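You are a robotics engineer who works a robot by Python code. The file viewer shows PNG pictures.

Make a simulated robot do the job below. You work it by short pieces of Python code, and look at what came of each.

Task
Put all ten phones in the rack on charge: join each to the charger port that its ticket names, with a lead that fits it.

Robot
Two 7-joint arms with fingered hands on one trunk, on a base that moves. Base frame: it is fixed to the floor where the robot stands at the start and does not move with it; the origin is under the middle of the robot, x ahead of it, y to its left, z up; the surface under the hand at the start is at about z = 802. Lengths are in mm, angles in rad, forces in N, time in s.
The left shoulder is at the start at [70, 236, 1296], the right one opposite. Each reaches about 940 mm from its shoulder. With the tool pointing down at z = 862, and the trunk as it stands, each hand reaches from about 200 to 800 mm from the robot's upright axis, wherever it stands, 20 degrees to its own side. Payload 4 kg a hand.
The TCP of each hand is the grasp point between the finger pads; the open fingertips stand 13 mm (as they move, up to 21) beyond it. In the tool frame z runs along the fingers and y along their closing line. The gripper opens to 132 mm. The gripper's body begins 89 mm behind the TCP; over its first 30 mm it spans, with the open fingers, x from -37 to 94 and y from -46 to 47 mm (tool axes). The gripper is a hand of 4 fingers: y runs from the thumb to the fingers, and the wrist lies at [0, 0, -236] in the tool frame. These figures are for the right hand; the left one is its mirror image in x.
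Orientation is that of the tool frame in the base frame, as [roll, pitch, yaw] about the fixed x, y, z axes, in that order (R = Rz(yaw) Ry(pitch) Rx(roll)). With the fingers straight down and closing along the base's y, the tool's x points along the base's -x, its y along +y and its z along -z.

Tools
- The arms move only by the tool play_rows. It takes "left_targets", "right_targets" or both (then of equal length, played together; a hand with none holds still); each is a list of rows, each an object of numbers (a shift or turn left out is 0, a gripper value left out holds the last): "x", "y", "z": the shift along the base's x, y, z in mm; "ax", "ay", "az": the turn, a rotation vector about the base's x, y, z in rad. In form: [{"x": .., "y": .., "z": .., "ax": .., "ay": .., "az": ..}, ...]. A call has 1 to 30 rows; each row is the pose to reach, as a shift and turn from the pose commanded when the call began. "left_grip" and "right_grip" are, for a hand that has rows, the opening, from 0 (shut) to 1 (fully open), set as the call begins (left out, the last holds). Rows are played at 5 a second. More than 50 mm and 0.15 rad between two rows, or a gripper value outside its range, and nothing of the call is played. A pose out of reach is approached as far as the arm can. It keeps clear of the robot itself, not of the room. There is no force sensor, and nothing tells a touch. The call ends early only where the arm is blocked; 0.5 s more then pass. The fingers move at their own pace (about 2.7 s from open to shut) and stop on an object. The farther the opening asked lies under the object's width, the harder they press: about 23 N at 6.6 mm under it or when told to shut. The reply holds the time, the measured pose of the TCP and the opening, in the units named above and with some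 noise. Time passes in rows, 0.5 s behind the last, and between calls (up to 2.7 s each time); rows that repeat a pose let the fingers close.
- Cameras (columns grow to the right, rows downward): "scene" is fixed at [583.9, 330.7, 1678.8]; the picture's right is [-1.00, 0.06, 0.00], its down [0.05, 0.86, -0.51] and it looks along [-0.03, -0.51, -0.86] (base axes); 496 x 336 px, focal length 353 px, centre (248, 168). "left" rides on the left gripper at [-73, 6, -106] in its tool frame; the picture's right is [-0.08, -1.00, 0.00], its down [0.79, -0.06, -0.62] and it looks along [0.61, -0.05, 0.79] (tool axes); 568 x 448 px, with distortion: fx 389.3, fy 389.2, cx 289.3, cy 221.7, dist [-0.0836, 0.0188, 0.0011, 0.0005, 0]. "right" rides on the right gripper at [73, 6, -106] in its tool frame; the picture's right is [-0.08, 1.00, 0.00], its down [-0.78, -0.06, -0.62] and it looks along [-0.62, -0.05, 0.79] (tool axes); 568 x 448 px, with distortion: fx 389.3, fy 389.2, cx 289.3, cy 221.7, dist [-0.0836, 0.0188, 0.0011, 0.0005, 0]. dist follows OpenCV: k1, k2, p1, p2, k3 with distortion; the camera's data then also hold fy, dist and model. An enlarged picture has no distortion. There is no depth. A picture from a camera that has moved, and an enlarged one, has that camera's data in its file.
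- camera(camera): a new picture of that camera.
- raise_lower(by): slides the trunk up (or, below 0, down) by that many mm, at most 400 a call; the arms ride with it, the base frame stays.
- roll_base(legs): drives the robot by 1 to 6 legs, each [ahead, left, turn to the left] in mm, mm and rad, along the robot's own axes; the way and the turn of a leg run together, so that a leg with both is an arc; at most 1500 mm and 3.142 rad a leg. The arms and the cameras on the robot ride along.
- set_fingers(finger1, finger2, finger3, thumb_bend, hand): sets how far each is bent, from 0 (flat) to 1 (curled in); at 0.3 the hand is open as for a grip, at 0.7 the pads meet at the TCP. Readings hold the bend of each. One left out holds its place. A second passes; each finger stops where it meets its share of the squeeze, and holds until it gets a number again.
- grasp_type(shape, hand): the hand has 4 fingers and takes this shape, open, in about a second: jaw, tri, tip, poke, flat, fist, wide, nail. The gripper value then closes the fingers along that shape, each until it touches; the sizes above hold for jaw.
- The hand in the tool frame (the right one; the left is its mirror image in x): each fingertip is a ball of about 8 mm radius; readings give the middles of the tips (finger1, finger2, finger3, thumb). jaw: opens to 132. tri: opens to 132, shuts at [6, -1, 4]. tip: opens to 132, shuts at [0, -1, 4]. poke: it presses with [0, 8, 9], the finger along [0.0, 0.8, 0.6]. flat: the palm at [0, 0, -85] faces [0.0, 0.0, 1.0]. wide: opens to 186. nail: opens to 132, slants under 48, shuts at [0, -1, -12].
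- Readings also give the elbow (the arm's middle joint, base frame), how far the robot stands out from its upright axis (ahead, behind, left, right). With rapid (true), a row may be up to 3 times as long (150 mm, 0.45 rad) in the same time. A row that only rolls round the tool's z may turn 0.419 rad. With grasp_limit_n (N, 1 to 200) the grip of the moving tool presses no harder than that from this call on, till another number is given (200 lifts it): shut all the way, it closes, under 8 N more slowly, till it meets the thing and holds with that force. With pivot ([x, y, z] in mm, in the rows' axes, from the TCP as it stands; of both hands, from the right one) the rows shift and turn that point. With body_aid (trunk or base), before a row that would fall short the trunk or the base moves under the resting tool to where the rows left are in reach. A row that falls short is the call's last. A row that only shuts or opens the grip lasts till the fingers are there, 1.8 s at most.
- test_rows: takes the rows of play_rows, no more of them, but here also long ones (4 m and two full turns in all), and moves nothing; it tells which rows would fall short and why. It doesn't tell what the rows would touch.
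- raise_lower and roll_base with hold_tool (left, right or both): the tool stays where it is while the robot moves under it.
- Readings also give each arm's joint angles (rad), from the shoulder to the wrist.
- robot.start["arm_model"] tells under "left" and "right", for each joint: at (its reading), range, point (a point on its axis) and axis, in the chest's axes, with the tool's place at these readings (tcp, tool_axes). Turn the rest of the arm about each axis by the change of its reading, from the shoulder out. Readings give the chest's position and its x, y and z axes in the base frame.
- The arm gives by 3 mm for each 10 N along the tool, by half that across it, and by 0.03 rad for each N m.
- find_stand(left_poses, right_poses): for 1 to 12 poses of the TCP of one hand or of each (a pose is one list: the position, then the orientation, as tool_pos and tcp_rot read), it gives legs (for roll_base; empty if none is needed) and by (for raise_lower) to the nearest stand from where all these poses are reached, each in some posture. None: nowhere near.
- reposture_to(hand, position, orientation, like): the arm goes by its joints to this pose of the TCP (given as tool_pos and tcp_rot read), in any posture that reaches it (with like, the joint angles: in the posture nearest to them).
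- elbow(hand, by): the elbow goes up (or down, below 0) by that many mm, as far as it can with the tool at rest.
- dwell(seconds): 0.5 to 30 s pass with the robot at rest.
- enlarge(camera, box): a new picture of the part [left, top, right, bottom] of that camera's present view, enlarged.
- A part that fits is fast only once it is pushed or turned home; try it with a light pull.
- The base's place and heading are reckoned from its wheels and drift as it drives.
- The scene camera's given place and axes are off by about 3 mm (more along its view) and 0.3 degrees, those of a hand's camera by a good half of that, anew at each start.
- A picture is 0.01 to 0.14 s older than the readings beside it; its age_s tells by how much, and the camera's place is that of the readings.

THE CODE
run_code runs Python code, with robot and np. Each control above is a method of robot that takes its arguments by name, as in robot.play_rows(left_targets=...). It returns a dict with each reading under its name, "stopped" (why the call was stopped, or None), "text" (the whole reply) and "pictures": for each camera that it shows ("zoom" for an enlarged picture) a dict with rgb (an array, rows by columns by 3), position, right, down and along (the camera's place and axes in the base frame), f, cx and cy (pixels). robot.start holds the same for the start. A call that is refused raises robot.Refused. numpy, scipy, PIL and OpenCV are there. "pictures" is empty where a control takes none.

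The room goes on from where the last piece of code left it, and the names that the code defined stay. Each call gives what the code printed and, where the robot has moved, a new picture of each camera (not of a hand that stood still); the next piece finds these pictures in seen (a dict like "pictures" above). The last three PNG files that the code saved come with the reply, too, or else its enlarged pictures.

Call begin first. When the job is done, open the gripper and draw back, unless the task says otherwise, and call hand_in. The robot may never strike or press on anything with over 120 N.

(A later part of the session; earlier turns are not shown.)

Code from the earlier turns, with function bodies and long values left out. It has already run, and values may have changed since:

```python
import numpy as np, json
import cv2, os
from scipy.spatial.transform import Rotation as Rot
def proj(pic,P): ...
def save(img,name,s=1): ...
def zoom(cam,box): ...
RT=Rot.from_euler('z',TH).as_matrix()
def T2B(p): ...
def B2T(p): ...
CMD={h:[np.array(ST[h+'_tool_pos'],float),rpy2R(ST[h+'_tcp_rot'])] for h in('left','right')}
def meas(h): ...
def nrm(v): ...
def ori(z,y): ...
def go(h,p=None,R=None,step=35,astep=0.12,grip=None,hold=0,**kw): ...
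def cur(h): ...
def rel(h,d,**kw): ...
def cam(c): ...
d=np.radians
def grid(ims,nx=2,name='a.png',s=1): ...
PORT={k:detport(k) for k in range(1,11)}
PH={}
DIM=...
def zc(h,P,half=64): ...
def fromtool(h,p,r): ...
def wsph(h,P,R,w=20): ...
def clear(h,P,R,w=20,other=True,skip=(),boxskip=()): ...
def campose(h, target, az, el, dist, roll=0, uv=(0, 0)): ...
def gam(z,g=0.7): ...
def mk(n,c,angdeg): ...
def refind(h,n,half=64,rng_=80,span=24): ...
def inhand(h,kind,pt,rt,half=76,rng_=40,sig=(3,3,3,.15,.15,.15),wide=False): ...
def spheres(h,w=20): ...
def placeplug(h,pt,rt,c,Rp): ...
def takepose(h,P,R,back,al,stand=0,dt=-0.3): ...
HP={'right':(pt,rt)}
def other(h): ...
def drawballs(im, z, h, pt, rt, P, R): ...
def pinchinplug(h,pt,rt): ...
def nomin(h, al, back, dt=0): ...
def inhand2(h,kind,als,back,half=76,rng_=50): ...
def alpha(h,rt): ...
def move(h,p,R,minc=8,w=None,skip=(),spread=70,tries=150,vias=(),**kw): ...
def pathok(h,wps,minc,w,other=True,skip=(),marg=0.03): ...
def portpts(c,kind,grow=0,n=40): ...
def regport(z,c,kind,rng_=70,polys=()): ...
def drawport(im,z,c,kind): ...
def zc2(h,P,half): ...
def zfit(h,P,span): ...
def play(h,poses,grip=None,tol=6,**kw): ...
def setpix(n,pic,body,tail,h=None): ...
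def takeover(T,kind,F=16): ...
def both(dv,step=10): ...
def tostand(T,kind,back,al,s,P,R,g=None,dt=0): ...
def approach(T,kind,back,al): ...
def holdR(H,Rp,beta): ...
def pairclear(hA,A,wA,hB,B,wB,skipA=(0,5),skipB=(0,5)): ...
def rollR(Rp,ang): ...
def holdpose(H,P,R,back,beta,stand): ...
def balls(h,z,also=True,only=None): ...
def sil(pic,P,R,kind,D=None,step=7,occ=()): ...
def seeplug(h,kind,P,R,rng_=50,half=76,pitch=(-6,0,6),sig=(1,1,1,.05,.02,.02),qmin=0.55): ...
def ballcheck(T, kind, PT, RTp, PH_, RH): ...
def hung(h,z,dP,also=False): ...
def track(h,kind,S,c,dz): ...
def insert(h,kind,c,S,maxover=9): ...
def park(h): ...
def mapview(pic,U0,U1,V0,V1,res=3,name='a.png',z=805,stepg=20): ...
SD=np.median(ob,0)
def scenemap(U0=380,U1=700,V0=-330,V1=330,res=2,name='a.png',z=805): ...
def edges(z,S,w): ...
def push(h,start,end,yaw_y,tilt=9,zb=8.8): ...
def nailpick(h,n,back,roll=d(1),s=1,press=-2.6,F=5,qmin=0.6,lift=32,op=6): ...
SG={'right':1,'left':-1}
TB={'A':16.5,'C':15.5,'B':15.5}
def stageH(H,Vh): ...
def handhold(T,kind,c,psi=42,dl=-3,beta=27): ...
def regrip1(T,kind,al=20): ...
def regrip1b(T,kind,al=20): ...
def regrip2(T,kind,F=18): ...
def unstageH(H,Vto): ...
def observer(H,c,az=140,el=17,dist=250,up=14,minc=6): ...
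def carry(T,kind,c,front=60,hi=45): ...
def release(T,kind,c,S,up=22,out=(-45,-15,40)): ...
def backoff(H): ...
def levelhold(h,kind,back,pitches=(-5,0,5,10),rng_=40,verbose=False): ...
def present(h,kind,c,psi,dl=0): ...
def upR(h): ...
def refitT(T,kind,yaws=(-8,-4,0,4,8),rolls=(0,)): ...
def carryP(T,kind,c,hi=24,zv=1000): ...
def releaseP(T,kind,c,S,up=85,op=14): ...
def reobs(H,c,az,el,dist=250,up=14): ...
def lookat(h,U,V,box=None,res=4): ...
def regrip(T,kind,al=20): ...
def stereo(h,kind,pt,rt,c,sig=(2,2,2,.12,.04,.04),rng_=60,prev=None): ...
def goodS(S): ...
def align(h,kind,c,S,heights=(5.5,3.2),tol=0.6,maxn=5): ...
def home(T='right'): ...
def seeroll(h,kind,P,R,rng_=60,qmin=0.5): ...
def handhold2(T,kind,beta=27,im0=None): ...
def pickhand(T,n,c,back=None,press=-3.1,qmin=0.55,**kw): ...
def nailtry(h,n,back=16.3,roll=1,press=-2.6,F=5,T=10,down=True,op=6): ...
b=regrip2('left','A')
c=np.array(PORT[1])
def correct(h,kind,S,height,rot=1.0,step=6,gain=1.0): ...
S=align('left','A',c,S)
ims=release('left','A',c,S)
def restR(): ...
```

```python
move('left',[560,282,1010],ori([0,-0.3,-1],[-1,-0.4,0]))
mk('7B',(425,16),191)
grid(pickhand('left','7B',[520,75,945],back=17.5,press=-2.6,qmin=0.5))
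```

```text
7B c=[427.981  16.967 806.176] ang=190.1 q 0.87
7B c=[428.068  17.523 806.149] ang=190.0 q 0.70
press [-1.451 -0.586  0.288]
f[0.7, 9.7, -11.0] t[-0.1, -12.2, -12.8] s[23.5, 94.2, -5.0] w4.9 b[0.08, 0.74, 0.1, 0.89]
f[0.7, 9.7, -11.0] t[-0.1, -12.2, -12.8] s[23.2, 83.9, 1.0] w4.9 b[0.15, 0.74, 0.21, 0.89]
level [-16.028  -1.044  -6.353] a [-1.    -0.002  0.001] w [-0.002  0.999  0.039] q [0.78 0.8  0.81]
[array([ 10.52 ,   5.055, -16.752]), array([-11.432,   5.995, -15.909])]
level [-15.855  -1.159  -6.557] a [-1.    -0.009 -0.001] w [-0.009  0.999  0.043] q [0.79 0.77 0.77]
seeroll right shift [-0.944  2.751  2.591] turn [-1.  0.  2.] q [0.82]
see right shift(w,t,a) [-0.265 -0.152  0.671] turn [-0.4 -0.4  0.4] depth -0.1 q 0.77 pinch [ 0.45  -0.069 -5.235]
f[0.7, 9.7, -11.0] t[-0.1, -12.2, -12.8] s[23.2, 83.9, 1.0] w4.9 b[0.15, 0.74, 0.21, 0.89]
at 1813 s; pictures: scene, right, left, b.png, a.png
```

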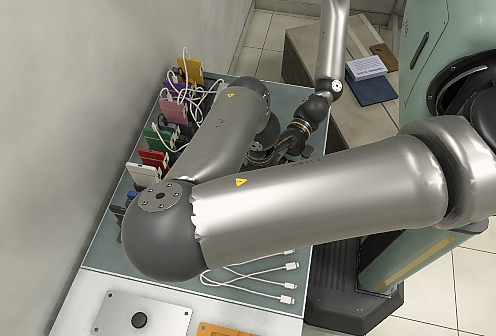

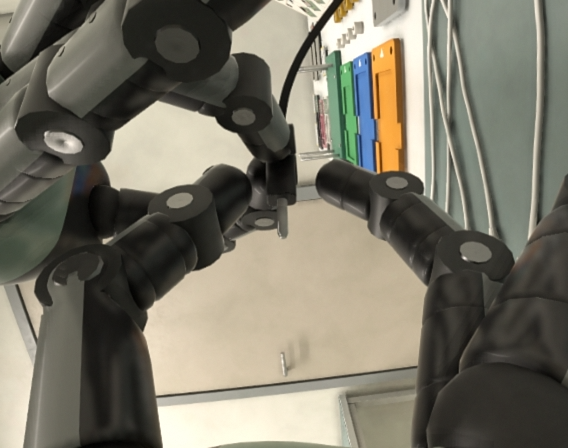

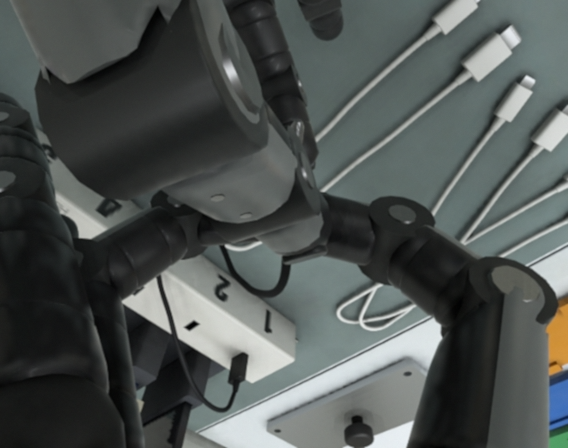

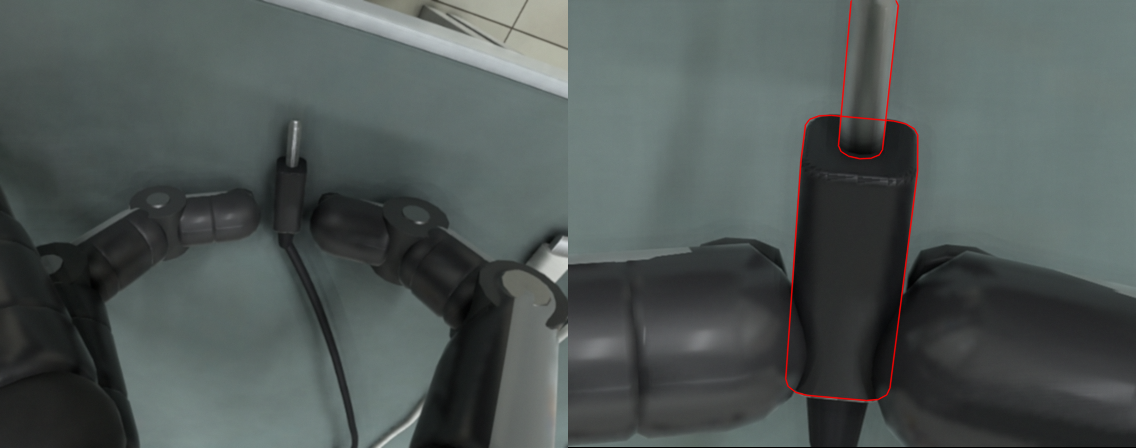

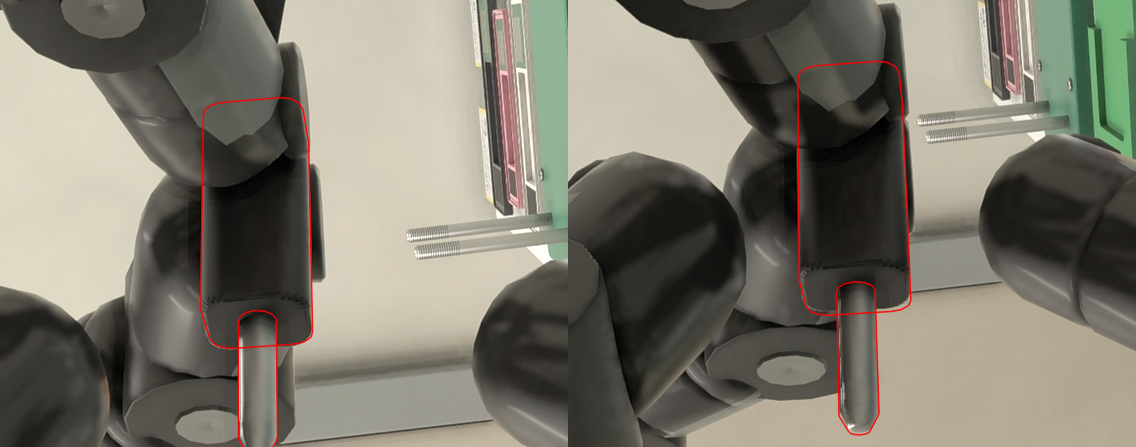

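```python
grid(regrip('left','B',12),name='b.png',s=0.7)
c=np.array(PH['blue'])
unstageH('right',c[1]);carryP('left','B',c);observer('right',c,az=152,el=19)
S=stereo('left','B',*HP['left'],c,rng_=40);grid(S['ims'])
```

```text
H f[0.1, 9.3, 5.0] t[0.8, -11.6, 2.9] s[-23.3, 77.7, 3.5] w6.1 b[0.14, 0.69, 0.27, 0.67]
H sees 0.83 [ 0.257 -0.302  0.088] [ 2.8 -0.   0.4]
T sees 0.67 [ 0.194 -0.956 -0.932] [-0.   1.1 -0.1]
see left shift(w,t,a) [ 0.175 -0.251 -0.053] turn [ 0.   0.4 -0. ] depth 0.1 q 0.60 pinch [ -0.757   0.496 -15.656]
ballcheck (score,along ray,t) [[1.54, 1.4, -0.88], [0.46, 3.2, -1.92]]
  off [ 0.104  0.764 -1.02 ]
see left shift(w,t,a) [-0.063 -0.092  0.278] turn [-0.  -0.2 -0.1] depth 0.3 q 0.57 pinch [ -0.725   0.339 -15.988]
ballcheck (score,along ray,t) [[1.54, -0.8, 0.55], [0.33, 1.8, -1.07]]
  off [-0.029 -0.67   0.833]
T f[-0.4, 9.4, 4.5] t[0.3, -11.5, 2.9] s[23.5, 81.9, 1.5] w6.7 b[0.27, 0.7, 0.22, 0.68]
see right shift(w,t,a) [ 0.17   0.682 -0.747] turn [-0.5 -0.  -0.1] depth 0.3 q 0.67 pinch [13.321  0.372 22.966]
see left shift(w,t,a) [-0.597 -0.676 -0.477] turn [ 0.5 -1.1 -0.1] depth 0.1 q 0.56 pinch [ -0.259   1.365 -16.342]
alpha 11.98790687357635
refit [0.84 0.84 0.5 ] [-0.2 -2.3 -1. ] pinch [ -0.727   1.623 -16.582] alpha 12.2
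clear (np.float64(34.5), 't_black', 1)
tip-port [-1.974  2.705 12.3  ] turn(U,V,Z) [-0.5 -0.2 -0.4] q 0.75 [0.82 0.98 0.88 1.  ] [0.09, 0.09]
at 1857 s; pictures: scene, right, left, b.png, a.png
```

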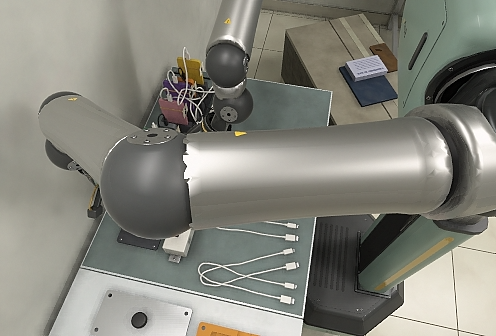

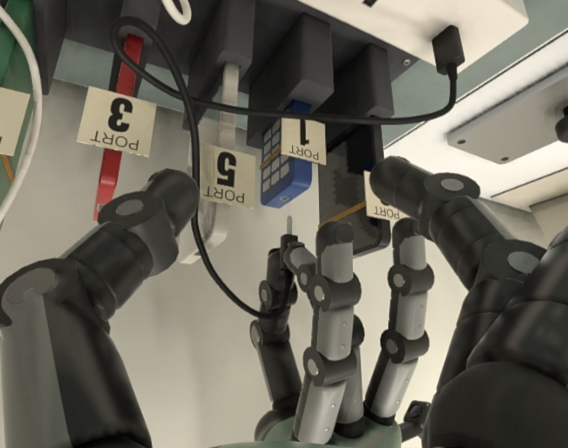

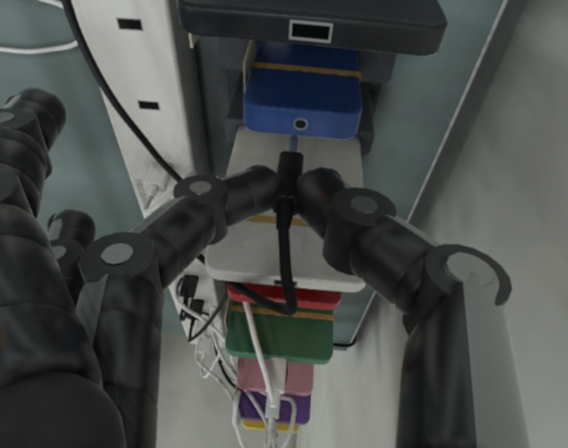

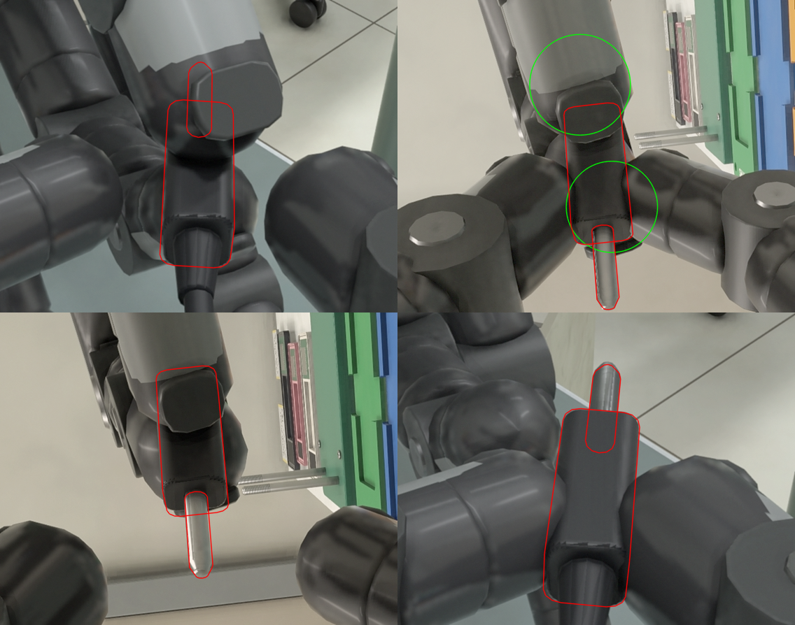

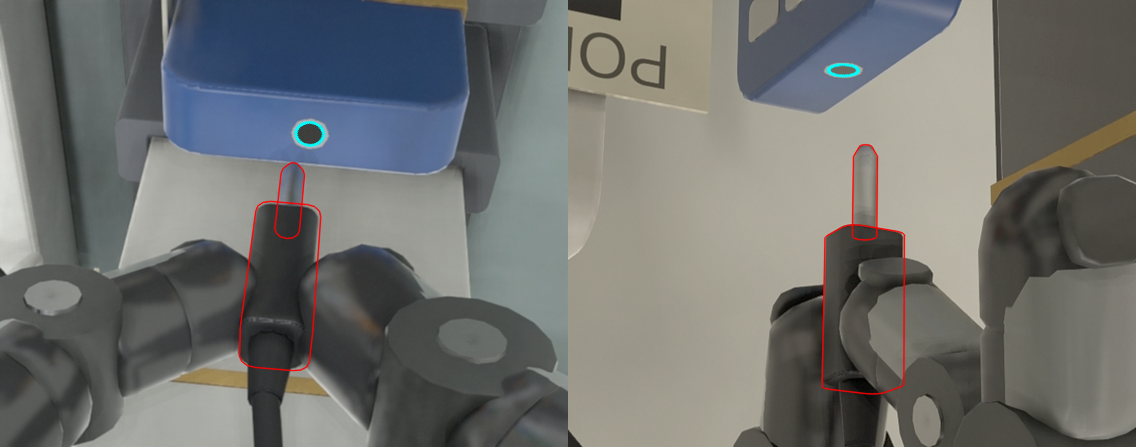

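```python
S=align('left','B',c,S);ims=insert('left','B',c,S,maxover=8);grid(S['ims']+[ims[0],ims[-1]])
```

```text
tip-port [-1.061 -1.019  6.393] turn(U,V,Z) [ 0.2  0.1 -0.6] q 0.71 [0.67 1.   0.89 1.  ] [0.13, 0.13]
tip-port [ 0.571 -0.127  3.197] turn(U,V,Z) [ 0.3  0.  -0.8] q 0.68 [0.61 0.85 0.89 1.  ] [0.1, 0.1]
gap [-0.041  0.157 11.568] tilt [-0.1 -0. ] q 0.90 give [-2.351 -0.685 -0.665] 6.4
gap [ 0.069 -0.29   9.923] tilt [-0.1  0.8] q 0.83 give [-2.501 -0.518  1.535] 6.7
gap [-0.02   0.098  7.962] tilt [ 0.1 -0.3] q 0.86 give [-3.235 -1.239  2.935] 6.7
gap [ 0.07  -0.33   5.891] tilt [-0.1  1. ] q 0.73 give [-2.016 -1.526  1.835] 6.7
gap [ 0.006 -0.037  4.952] tilt [0.  0.4] q 0.89 give [-1.271 -1.451  4.535] 6.8
gap [ 0.059 -0.276  2.936] tilt [-0.1  0.9] q 0.82 give [-1.866 -1.926  2.635] 6.7
gap [-0.006 -0.011  0.461] tilt [-0.2  0.7] q 0.82 give [-1.65  -1.039  4.035] 6.7
gap [-0.003  0.008 -0.213] tilt [-0.1  0.6] q 0.84 give [-1.474 -1.301  4.335] 6.8
cmd gap -5.1000000000000005 lat [0.    0.443]
at 1866 s; pictures: scene, left, a.png
```

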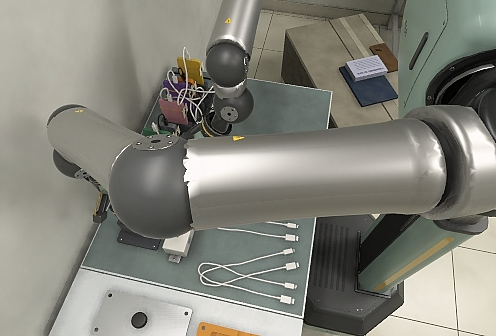

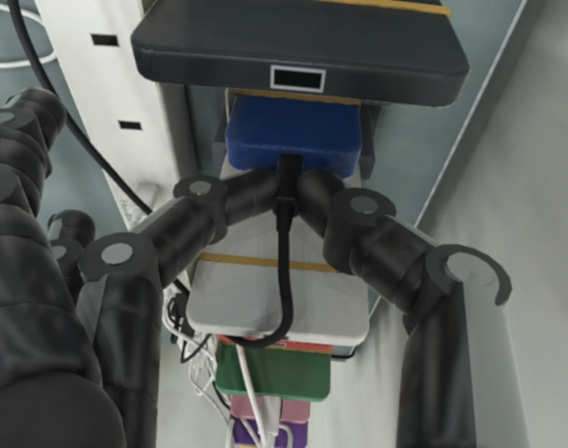

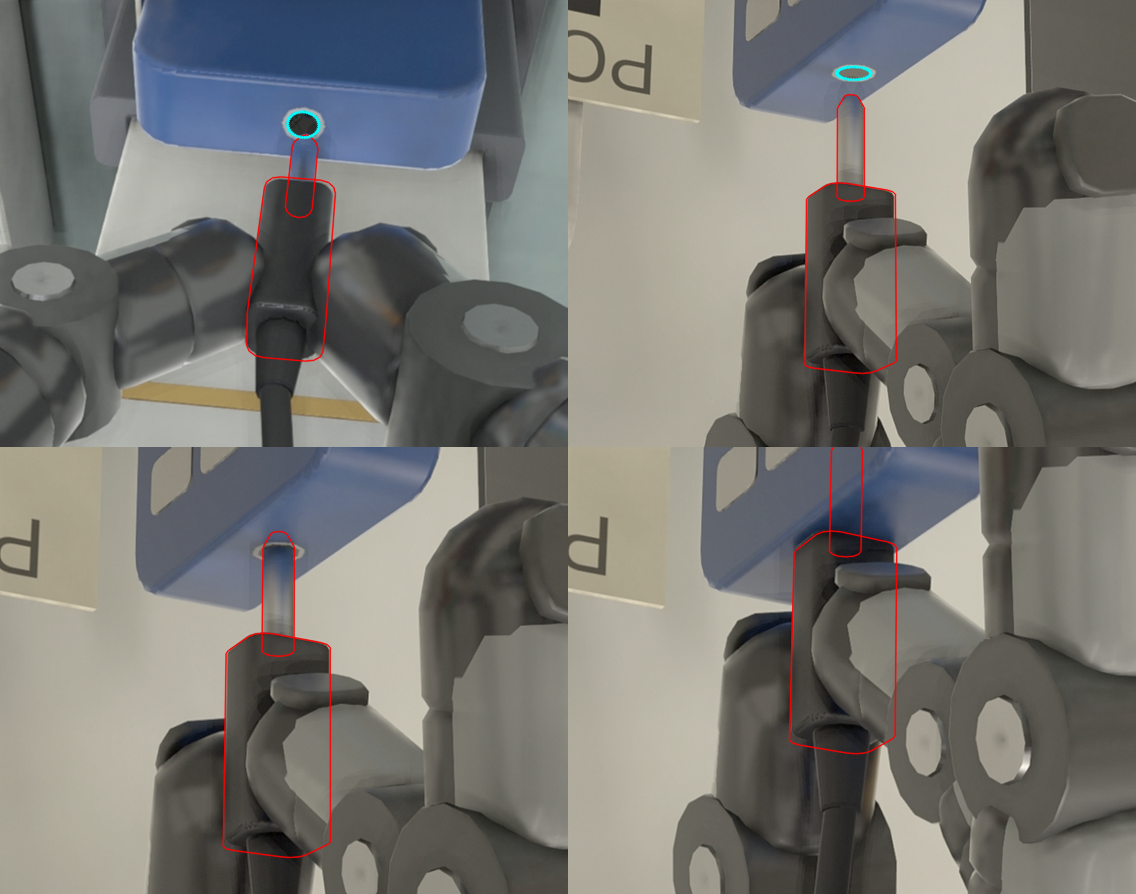

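```python
ims=releaseP('left','B',c,S);grid(ims,name='b.png')
zr=cam('right');zl=cam('left')
backoff('right');restR()
rel('left',[0,0,35],step=15);rel('left',[-170,0,0],step=25);park('left')
_=scenemap(380,900,-130,330,res=2.0)
save(zoom('scene',[100,110,230,270]),'c.png',1.6)
```

```text
at 1884 s; pictures: scene, right, left, b.png, a.png, c.png
```

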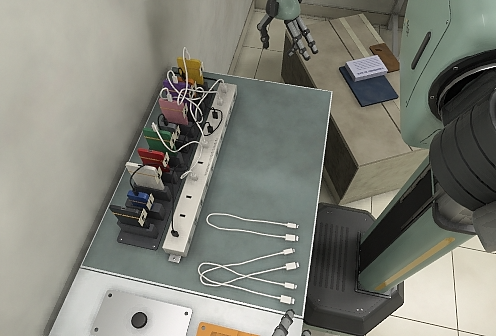

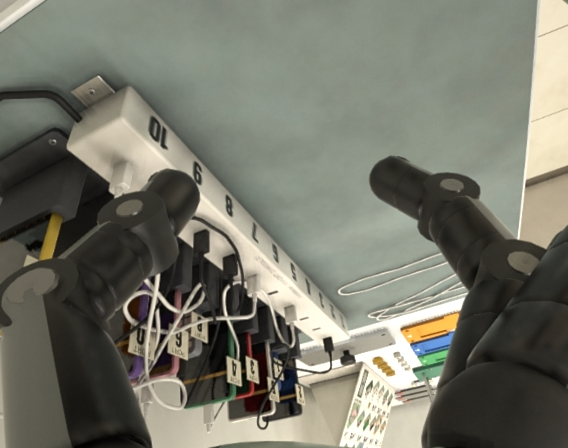

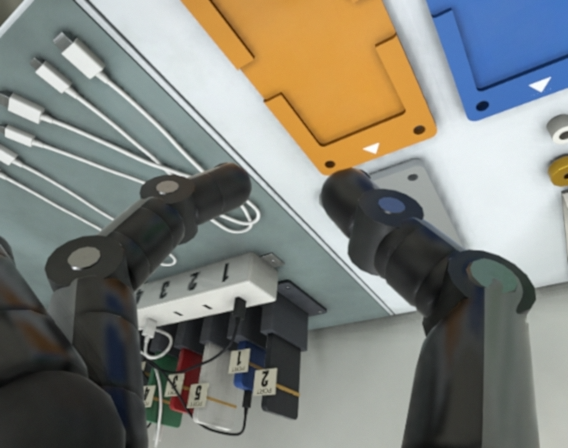

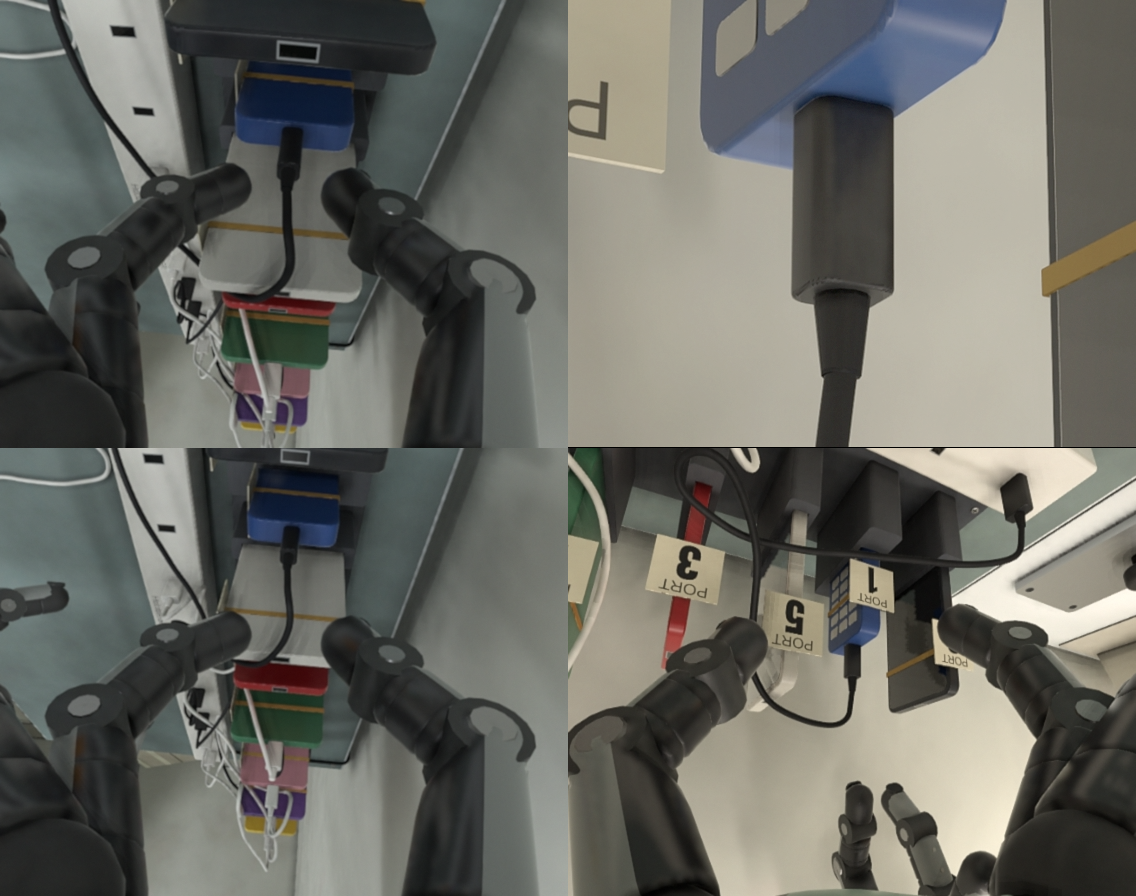

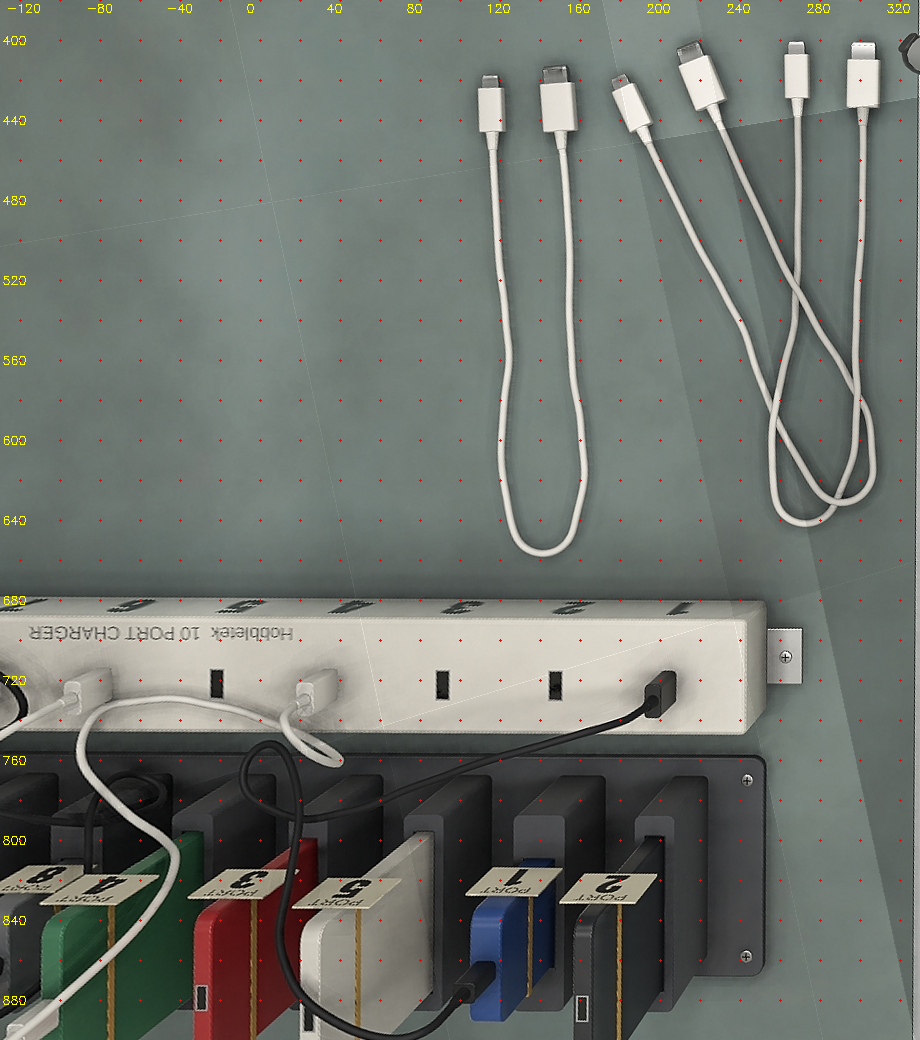

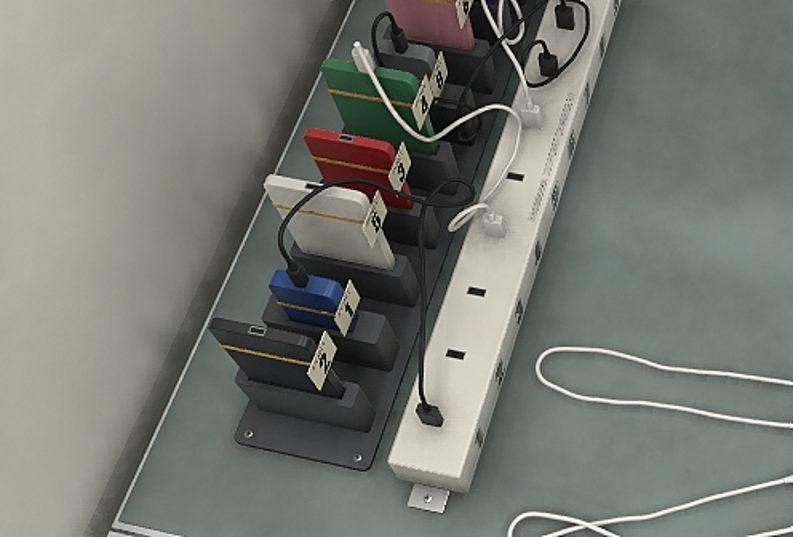

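```python
move('left',[560,282,1010],ori([0,-0.3,-1],[-1,-0.4,0]))
push('left',[440,132],[[440,100],[440,55]],[0,-1])
push('left',[441,168],[[440,150],[440,122]],[0,-1])
pic=lookat('left',450,110)
```

```text
push err [-2.272 -1.873  0.407] [-0.912 -1.358  2.107]
push err [ 0.    -0.046  0.907] [-2.139  0.488  0.707]
at 1904 s; pictures: scene, left, a.png
```

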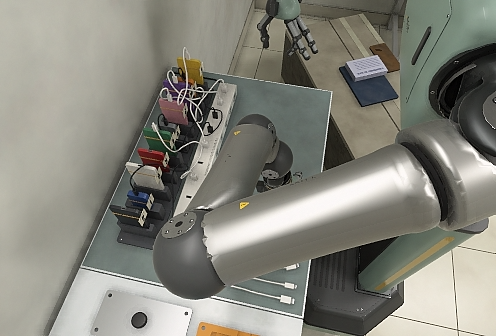

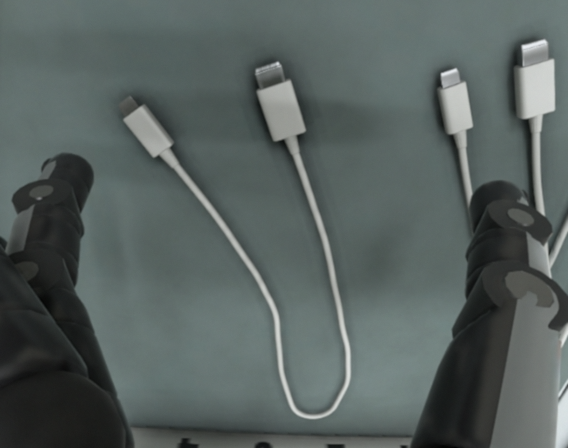

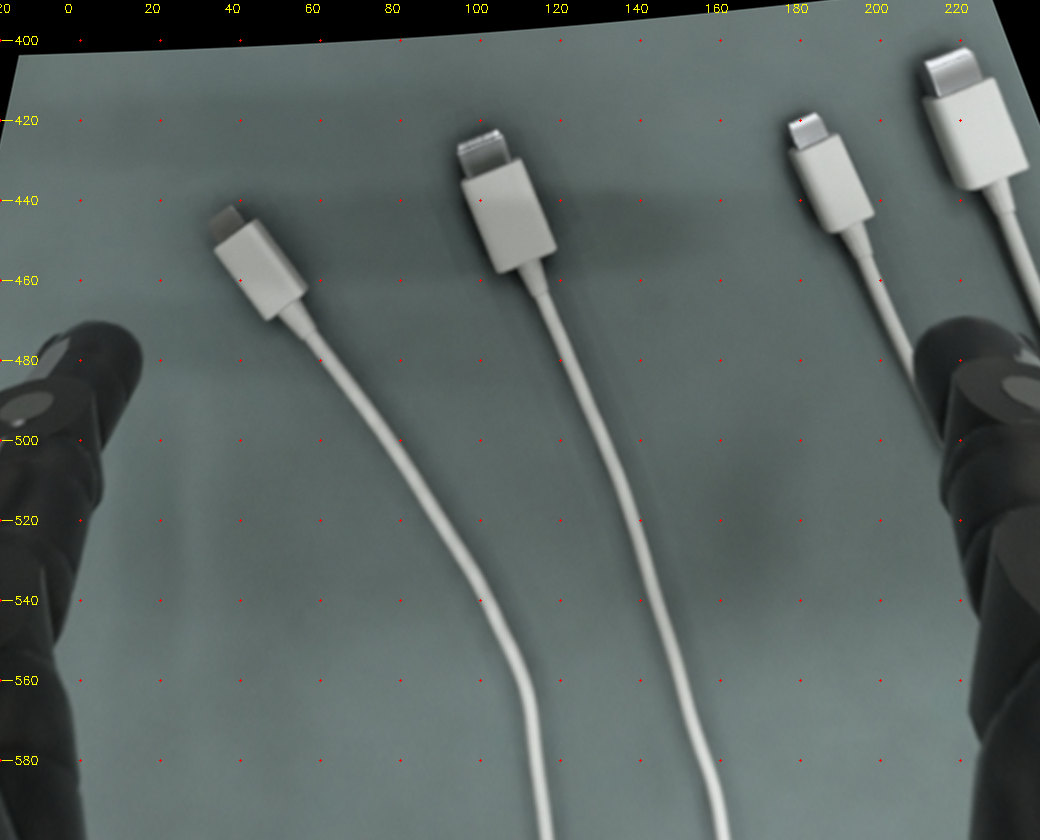

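```python
move('left',[500,230,960],ori([0,-0.2,-1],[-0.3,-1,0]),w=132)
c=np.array(PORT[5]);observer('right',c,az=143,el=19)
z1=zc('right',T2B(c+[0,0,25]),120)
P_,R_=campose('right',c+[0,0,14],d(-178),d(35),250,0);move('right',B2T(P_),R_,hold=1,minc=6)
z2=zc('right',T2B(c+[0,0,25]),120)
def marks(z,pts):
    im=gam(z)
    for p in pts:cv2.circle(im,tuple(proj(z,T2B(p)).astype(int)),3,(255,0,0),-1)
    return im
pts=[c+[u,0,zz] for u in(0,20,40) for zz in(0,20,40,60)]
grid([marks(z1,pts),marks(z2,pts)])
```

```text
at 1911 s; pictures: scene, right, left, a.png
```

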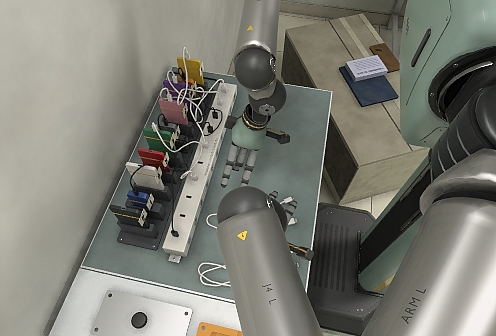

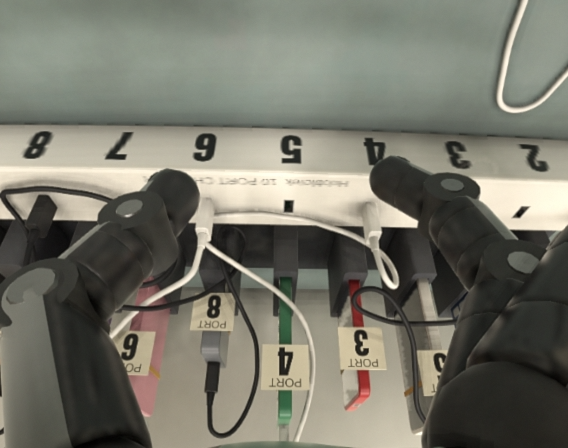

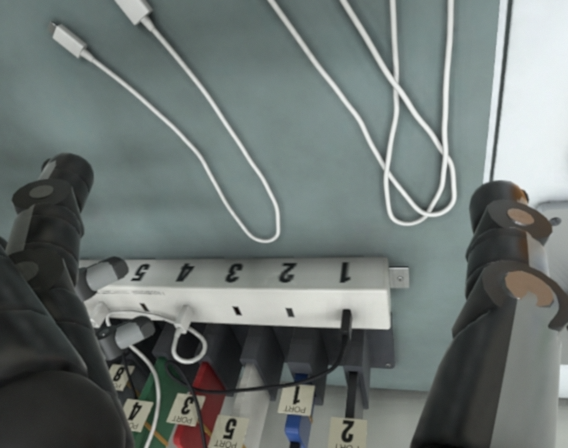

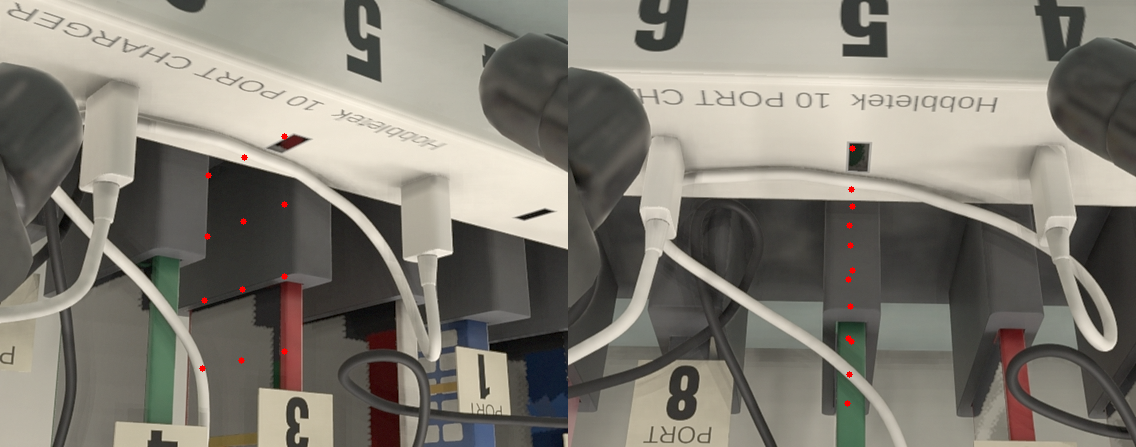

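```python
restR()
def pushpose(h,p,lean=15,tilt=14):
    y=np.array([0,SG[h],0.]);z=nrm(-y*np.tan(d(tilt))+[np.tan(d(lean)),0,-1]);y=nrm(y-z*(y@z));Rp=ori(z,y)
    return np.array(p,float)-RT.T@Rp@[0,74.5,5],Rp
zc0=PORT[5][2]+8.8
for p in([700,-8,zc0+40],[704,-8,zc0],[734,-8,zc0]):
    q,Rp=pushpose('left',p);X,r=wsph('left',T2B(q),Rp,132);print(p,clear('left',T2B(q),Rp,132,False,(0,)),clear('left',T2B(q),Rp,132,False,(0,),('charger',)),X[[0,5,15,20]].round())
```

```text
[700, -8, np.float64(891.0219114663338)] (np.float64(37.2), 'charger', 15) (np.float64(42.8), 't_green', 20) [[700.  -7. 891.]
 [691. 137. 926.]
 [676. -33. 892.]
 [720. -33. 904.]]
[704, -8, np.float64(851.0219114663338)] (np.float64(-2.8), 'charger', 15) (np.float64(17.3), 'rack', 20) [[704.  -7. 851.]
 [695. 137. 886.]
 [680. -33. 852.]
 [724. -33. 864.]]
[734, -8, np.float64(851.0219114663338)] (np.float64(-2.8), 'charger', 15) (np.float64(2.1), 'rack', 20) [[734.  -7. 851.]
 [725. 137. 886.]
 [710. -33. 852.]
 [754. -33. 864.]]
at 1913 s; pictures: scene, right
```

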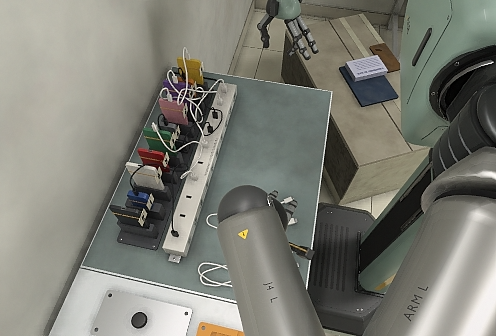

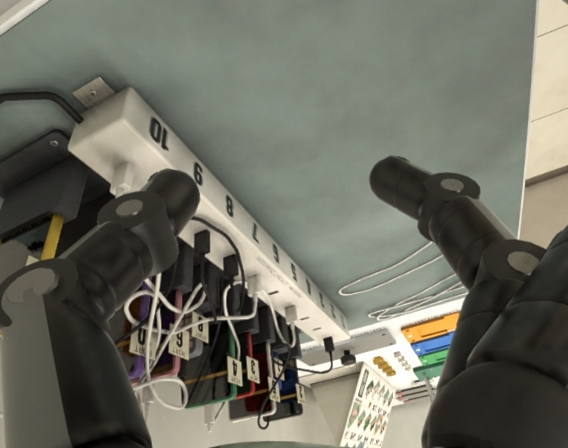

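```python
kw=dict(lean=9,tilt=10)
q,Rp=pushpose('left',[690,1,zc0+45],**kw);move('left',q,Rp,grip=1,w=132,hold=1)
for p,st in(([702,1,zc0+10],10),([702,1,zc0],4),([734,1,zc0],4)):
    q,Rp=pushpose('left',p,**kw);print(clear('left',T2B(q),Rp,132,False,(0,)));go('left',q,Rp,step=st,hold=1);print(B2T(meas('left')[0])-cur('left'))
i1=cam('left')
rel('left',[-25,0,8],step=6);rel('left',[-40,0,50],step=15)
move('left',[500,230,960],ori([0,-0.2,-1],[-0.3,-1,0]),w=132)
observer('right',c,az=150,el=19);z1=zc('right',T2B(c+[0,0,15]),100)
grid([i1,marks(z1,pts)])
```

```text
(np.float64(11.3), 'charger', 15)
[-1.45  -0.205  1.688]
(np.float64(1.3), 'charger', 15)
[-2.115 -0.803 -0.312]
(np.float64(1.3), 'charger', 15)
[-1.263  0.052  1.788]
at 1929 s; pictures: scene, right, a.png
```

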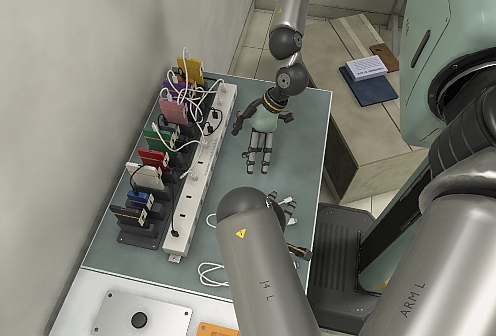

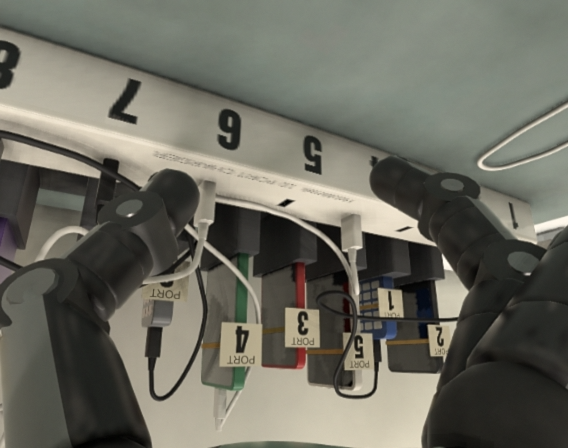

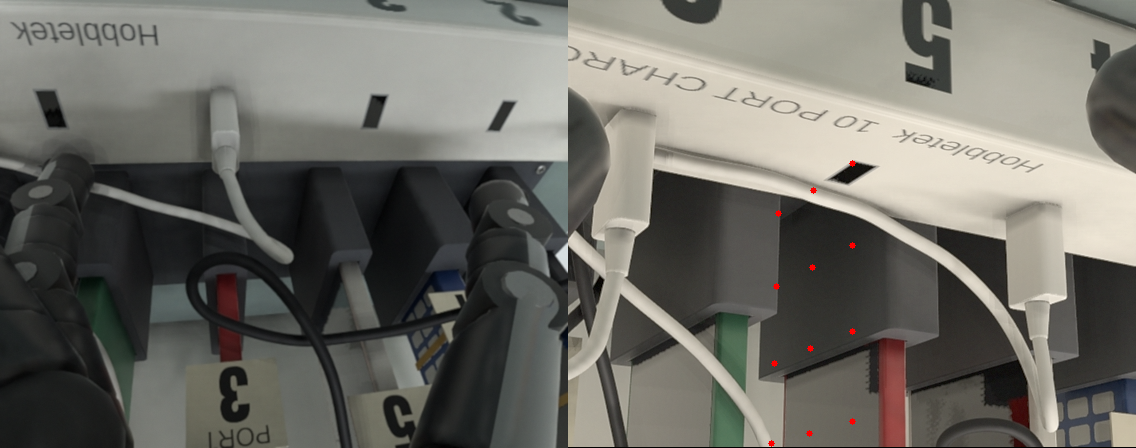

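```python
zs=zoom('scene',[180,138,222,180]);zs=dict(zs,position=zs['position']+SD)
z1=zc('right',T2B(c+[5,0,5]),50)
zs2,q,s_,dl=regport(zs,c,'A',40);z12,q2,s2,dl2=regport(z1,c,'A',70);print(q,dl,q2,dl2)
def rulers(z):
    im=gam(z,0.9)
    for hh,col in((1.7,(255,0,0)),(8,(0,160,0))):
        for u in(8,12,16,20):
            a,b=[tuple(proj(z,T2B(c+[u,v,hh])).astype(int)) for v in(-5,5)];cv2.line(im,a,b,col,1)
    return drawport(im,z,c,'A')
grid([rulers(zs2),rulers(z12)])
```

```text
1.0 [ 0.062 -0.222  0.13 ] 1.0 [-0.786  0.178 -2.078]
at 1929 s; pictures: a.png
```

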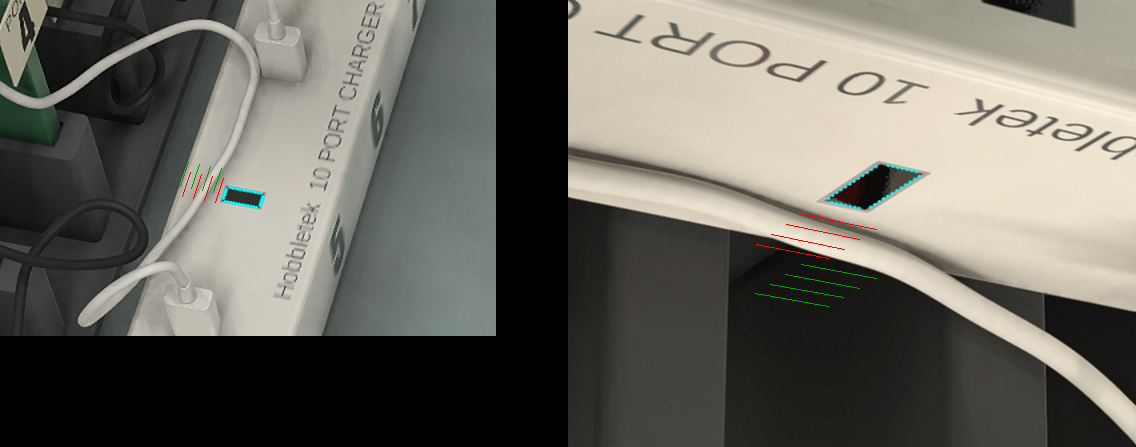

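```python
backoff('right')
mk('8A',(443,107),203)
grid(pickhand('left','8A',[520,75,945],press=-2.6))
```

```text
8A c=[443.66  106.483 805.165] ang=201.8 q 0.80
8A c=[443.085 106.091 805.488] ang=201.7 q 0.80
press [-2.126 -1.651  2.088]
f[-0.5, 12.1, -11.1] t[-0.3, -17.7, -12.9] s[22.6, 94.4, -5.0] w12.2 b[0.08, 0.72, 0.1, 0.55]
f[-0.5, 12.1, -11.1] t[-0.3, -17.7, -12.9] s[22.8, 89.1, -0.8] w12.2 b[0.12, 0.72, 0.16, 0.55]
level [-16.623  -0.675  -6.42 ] a [-1.     0.011  0.003] w [ 0.011  0.999 -0.046] q [0.55 0.55 0.54]
[array([ 13.149,   4.027, -15.998]), array([-16.532,   7.2  , -16.526])]
level [-16.534  -0.963  -6.492] a [-1.     0.019  0.002] w [ 0.019  1.    -0.013] q [0.53 0.53 0.54]
seeroll right shift [-1.232  2.422  2.101] turn [-2.9  0.1  1.3] q [0.69 0.47 0.64 0.4  0.39]
see right shift(w,t,a) [-0.539  0.251  0.238] turn [ 0.6 -0.  -1. ] depth 0.4 q 0.66 pinch [ 0.107  0.446 -4.971]
f[-0.5, 13.4, -10.8] t[-0.3, -17.6, -12.8] s[23.3, 90.9, -3.0] w11.7 b[0.12, 0.73, 0.12, 0.55]
at 1954 s; pictures: scene, right, left, b.png, a.png
```

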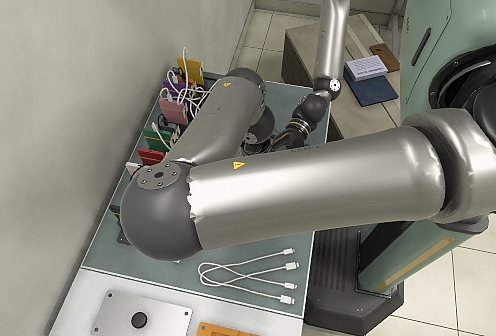

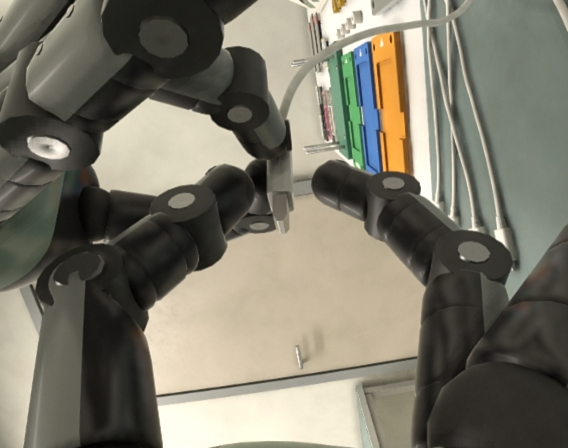

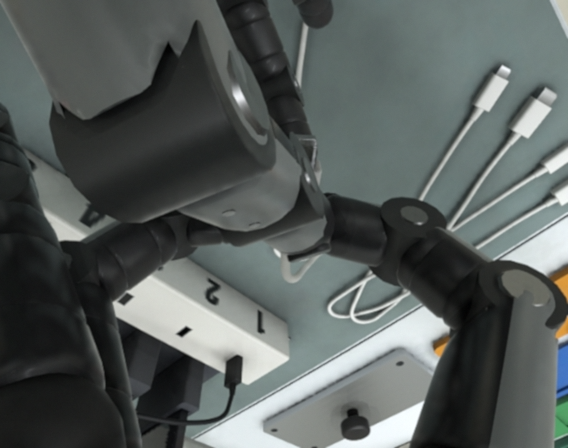

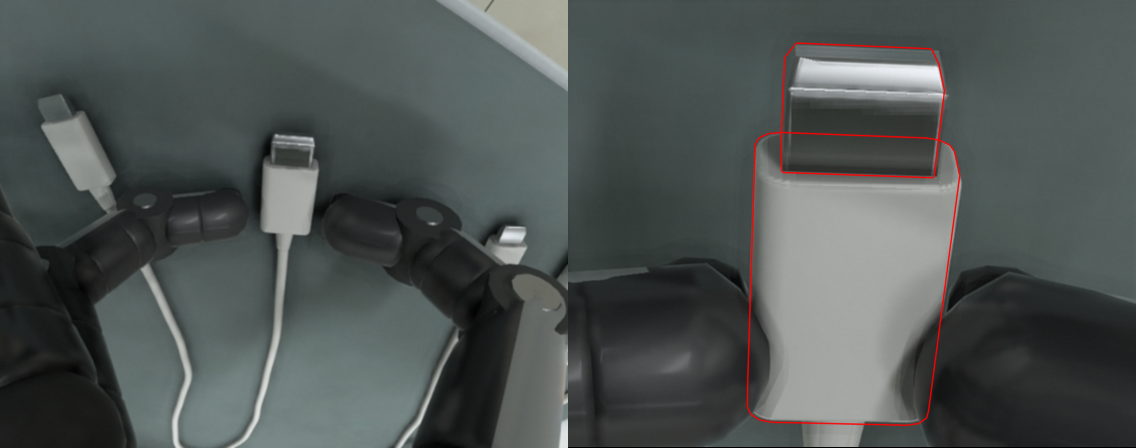

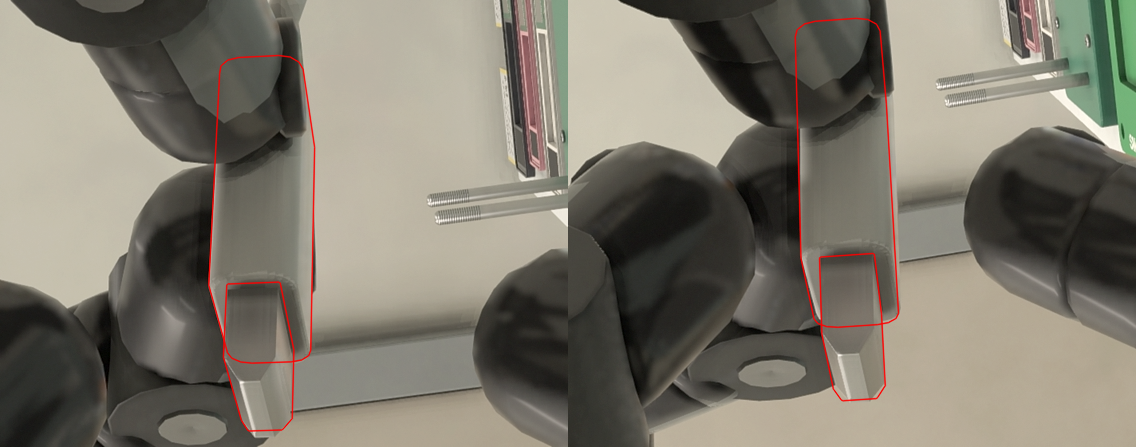

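```python
TB['A']=17.8
grid(regrip('left','A',12),name='b.png',s=0.7)
c=np.array(PORT[5]);unstageH('right',c[1]);carry('left','A',c);observer('right',c,az=148,el=19)
S=stereo('left','A',*HP['left'],c);grid(S['ims'])
```

```text
H f[0.8, 8.2, 4.2] t[-0.2, -10.6, 3.4] s[-23.1, 80.2, 3.0] w5.1 b[0.26, 0.7, 0.24, 0.69]
H sees 0.8 [-0.208 -1.507  0.273] [ 2.4 -0.4 -0. ]
T sees 0.87 [ 1.886 -1.246 -1.733] [-0.   0.3 -0.1]
see left shift(w,t,a) [-0.471 -0.481 -0.83 ] turn [-0.  -0.1 -0. ] depth -0.3 q 0.76 pinch [ -0.097   0.355 -16.589]
ballcheck (score,along ray,t) [[0.81, 0.6, -0.06], [0.41, -2.2, 2.21]]
  off [-0.416 -0.059 -1.246]
T f[0.5, 12.7, 4.7] t[1.1, -14.9, 2.7] s[22.7, 86.6, 0.1] w11.4 b[0.21, 0.67, 0.16, 0.67]
see right shift(w,t,a) [ 0.828  0.261 -1.426] turn [-0.2 -0.3 -0. ] depth 0.1 q 0.66 pinch [14.147  2.835 22.175]
see left shift(w,t,a) [ 0.632 -0.015 -0.291] turn [-0.3 -1.5 -0.2] depth -0.2 q 0.68 pinch [ -1.239  -0.533 -16.897]
alpha 12.542472647340116
refit [0.59 0.64 0.55] [-0.1 -0.1 -0.6] pinch [ -1.235  -0.594 -16.851] alpha 12.6
left via [544.  58. 955.]
clear (np.float64(1.7), 't_green', 7)
tip-port [-2.001 -0.207 10.402] turn(U,V,Z) [-1.1  0.7  0.2] q 0.77 [0.74 0.97 0.88 1.  ] [0.03, 0.03]
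at 1997 s; pictures: scene, right, left, b.png, a.png
```

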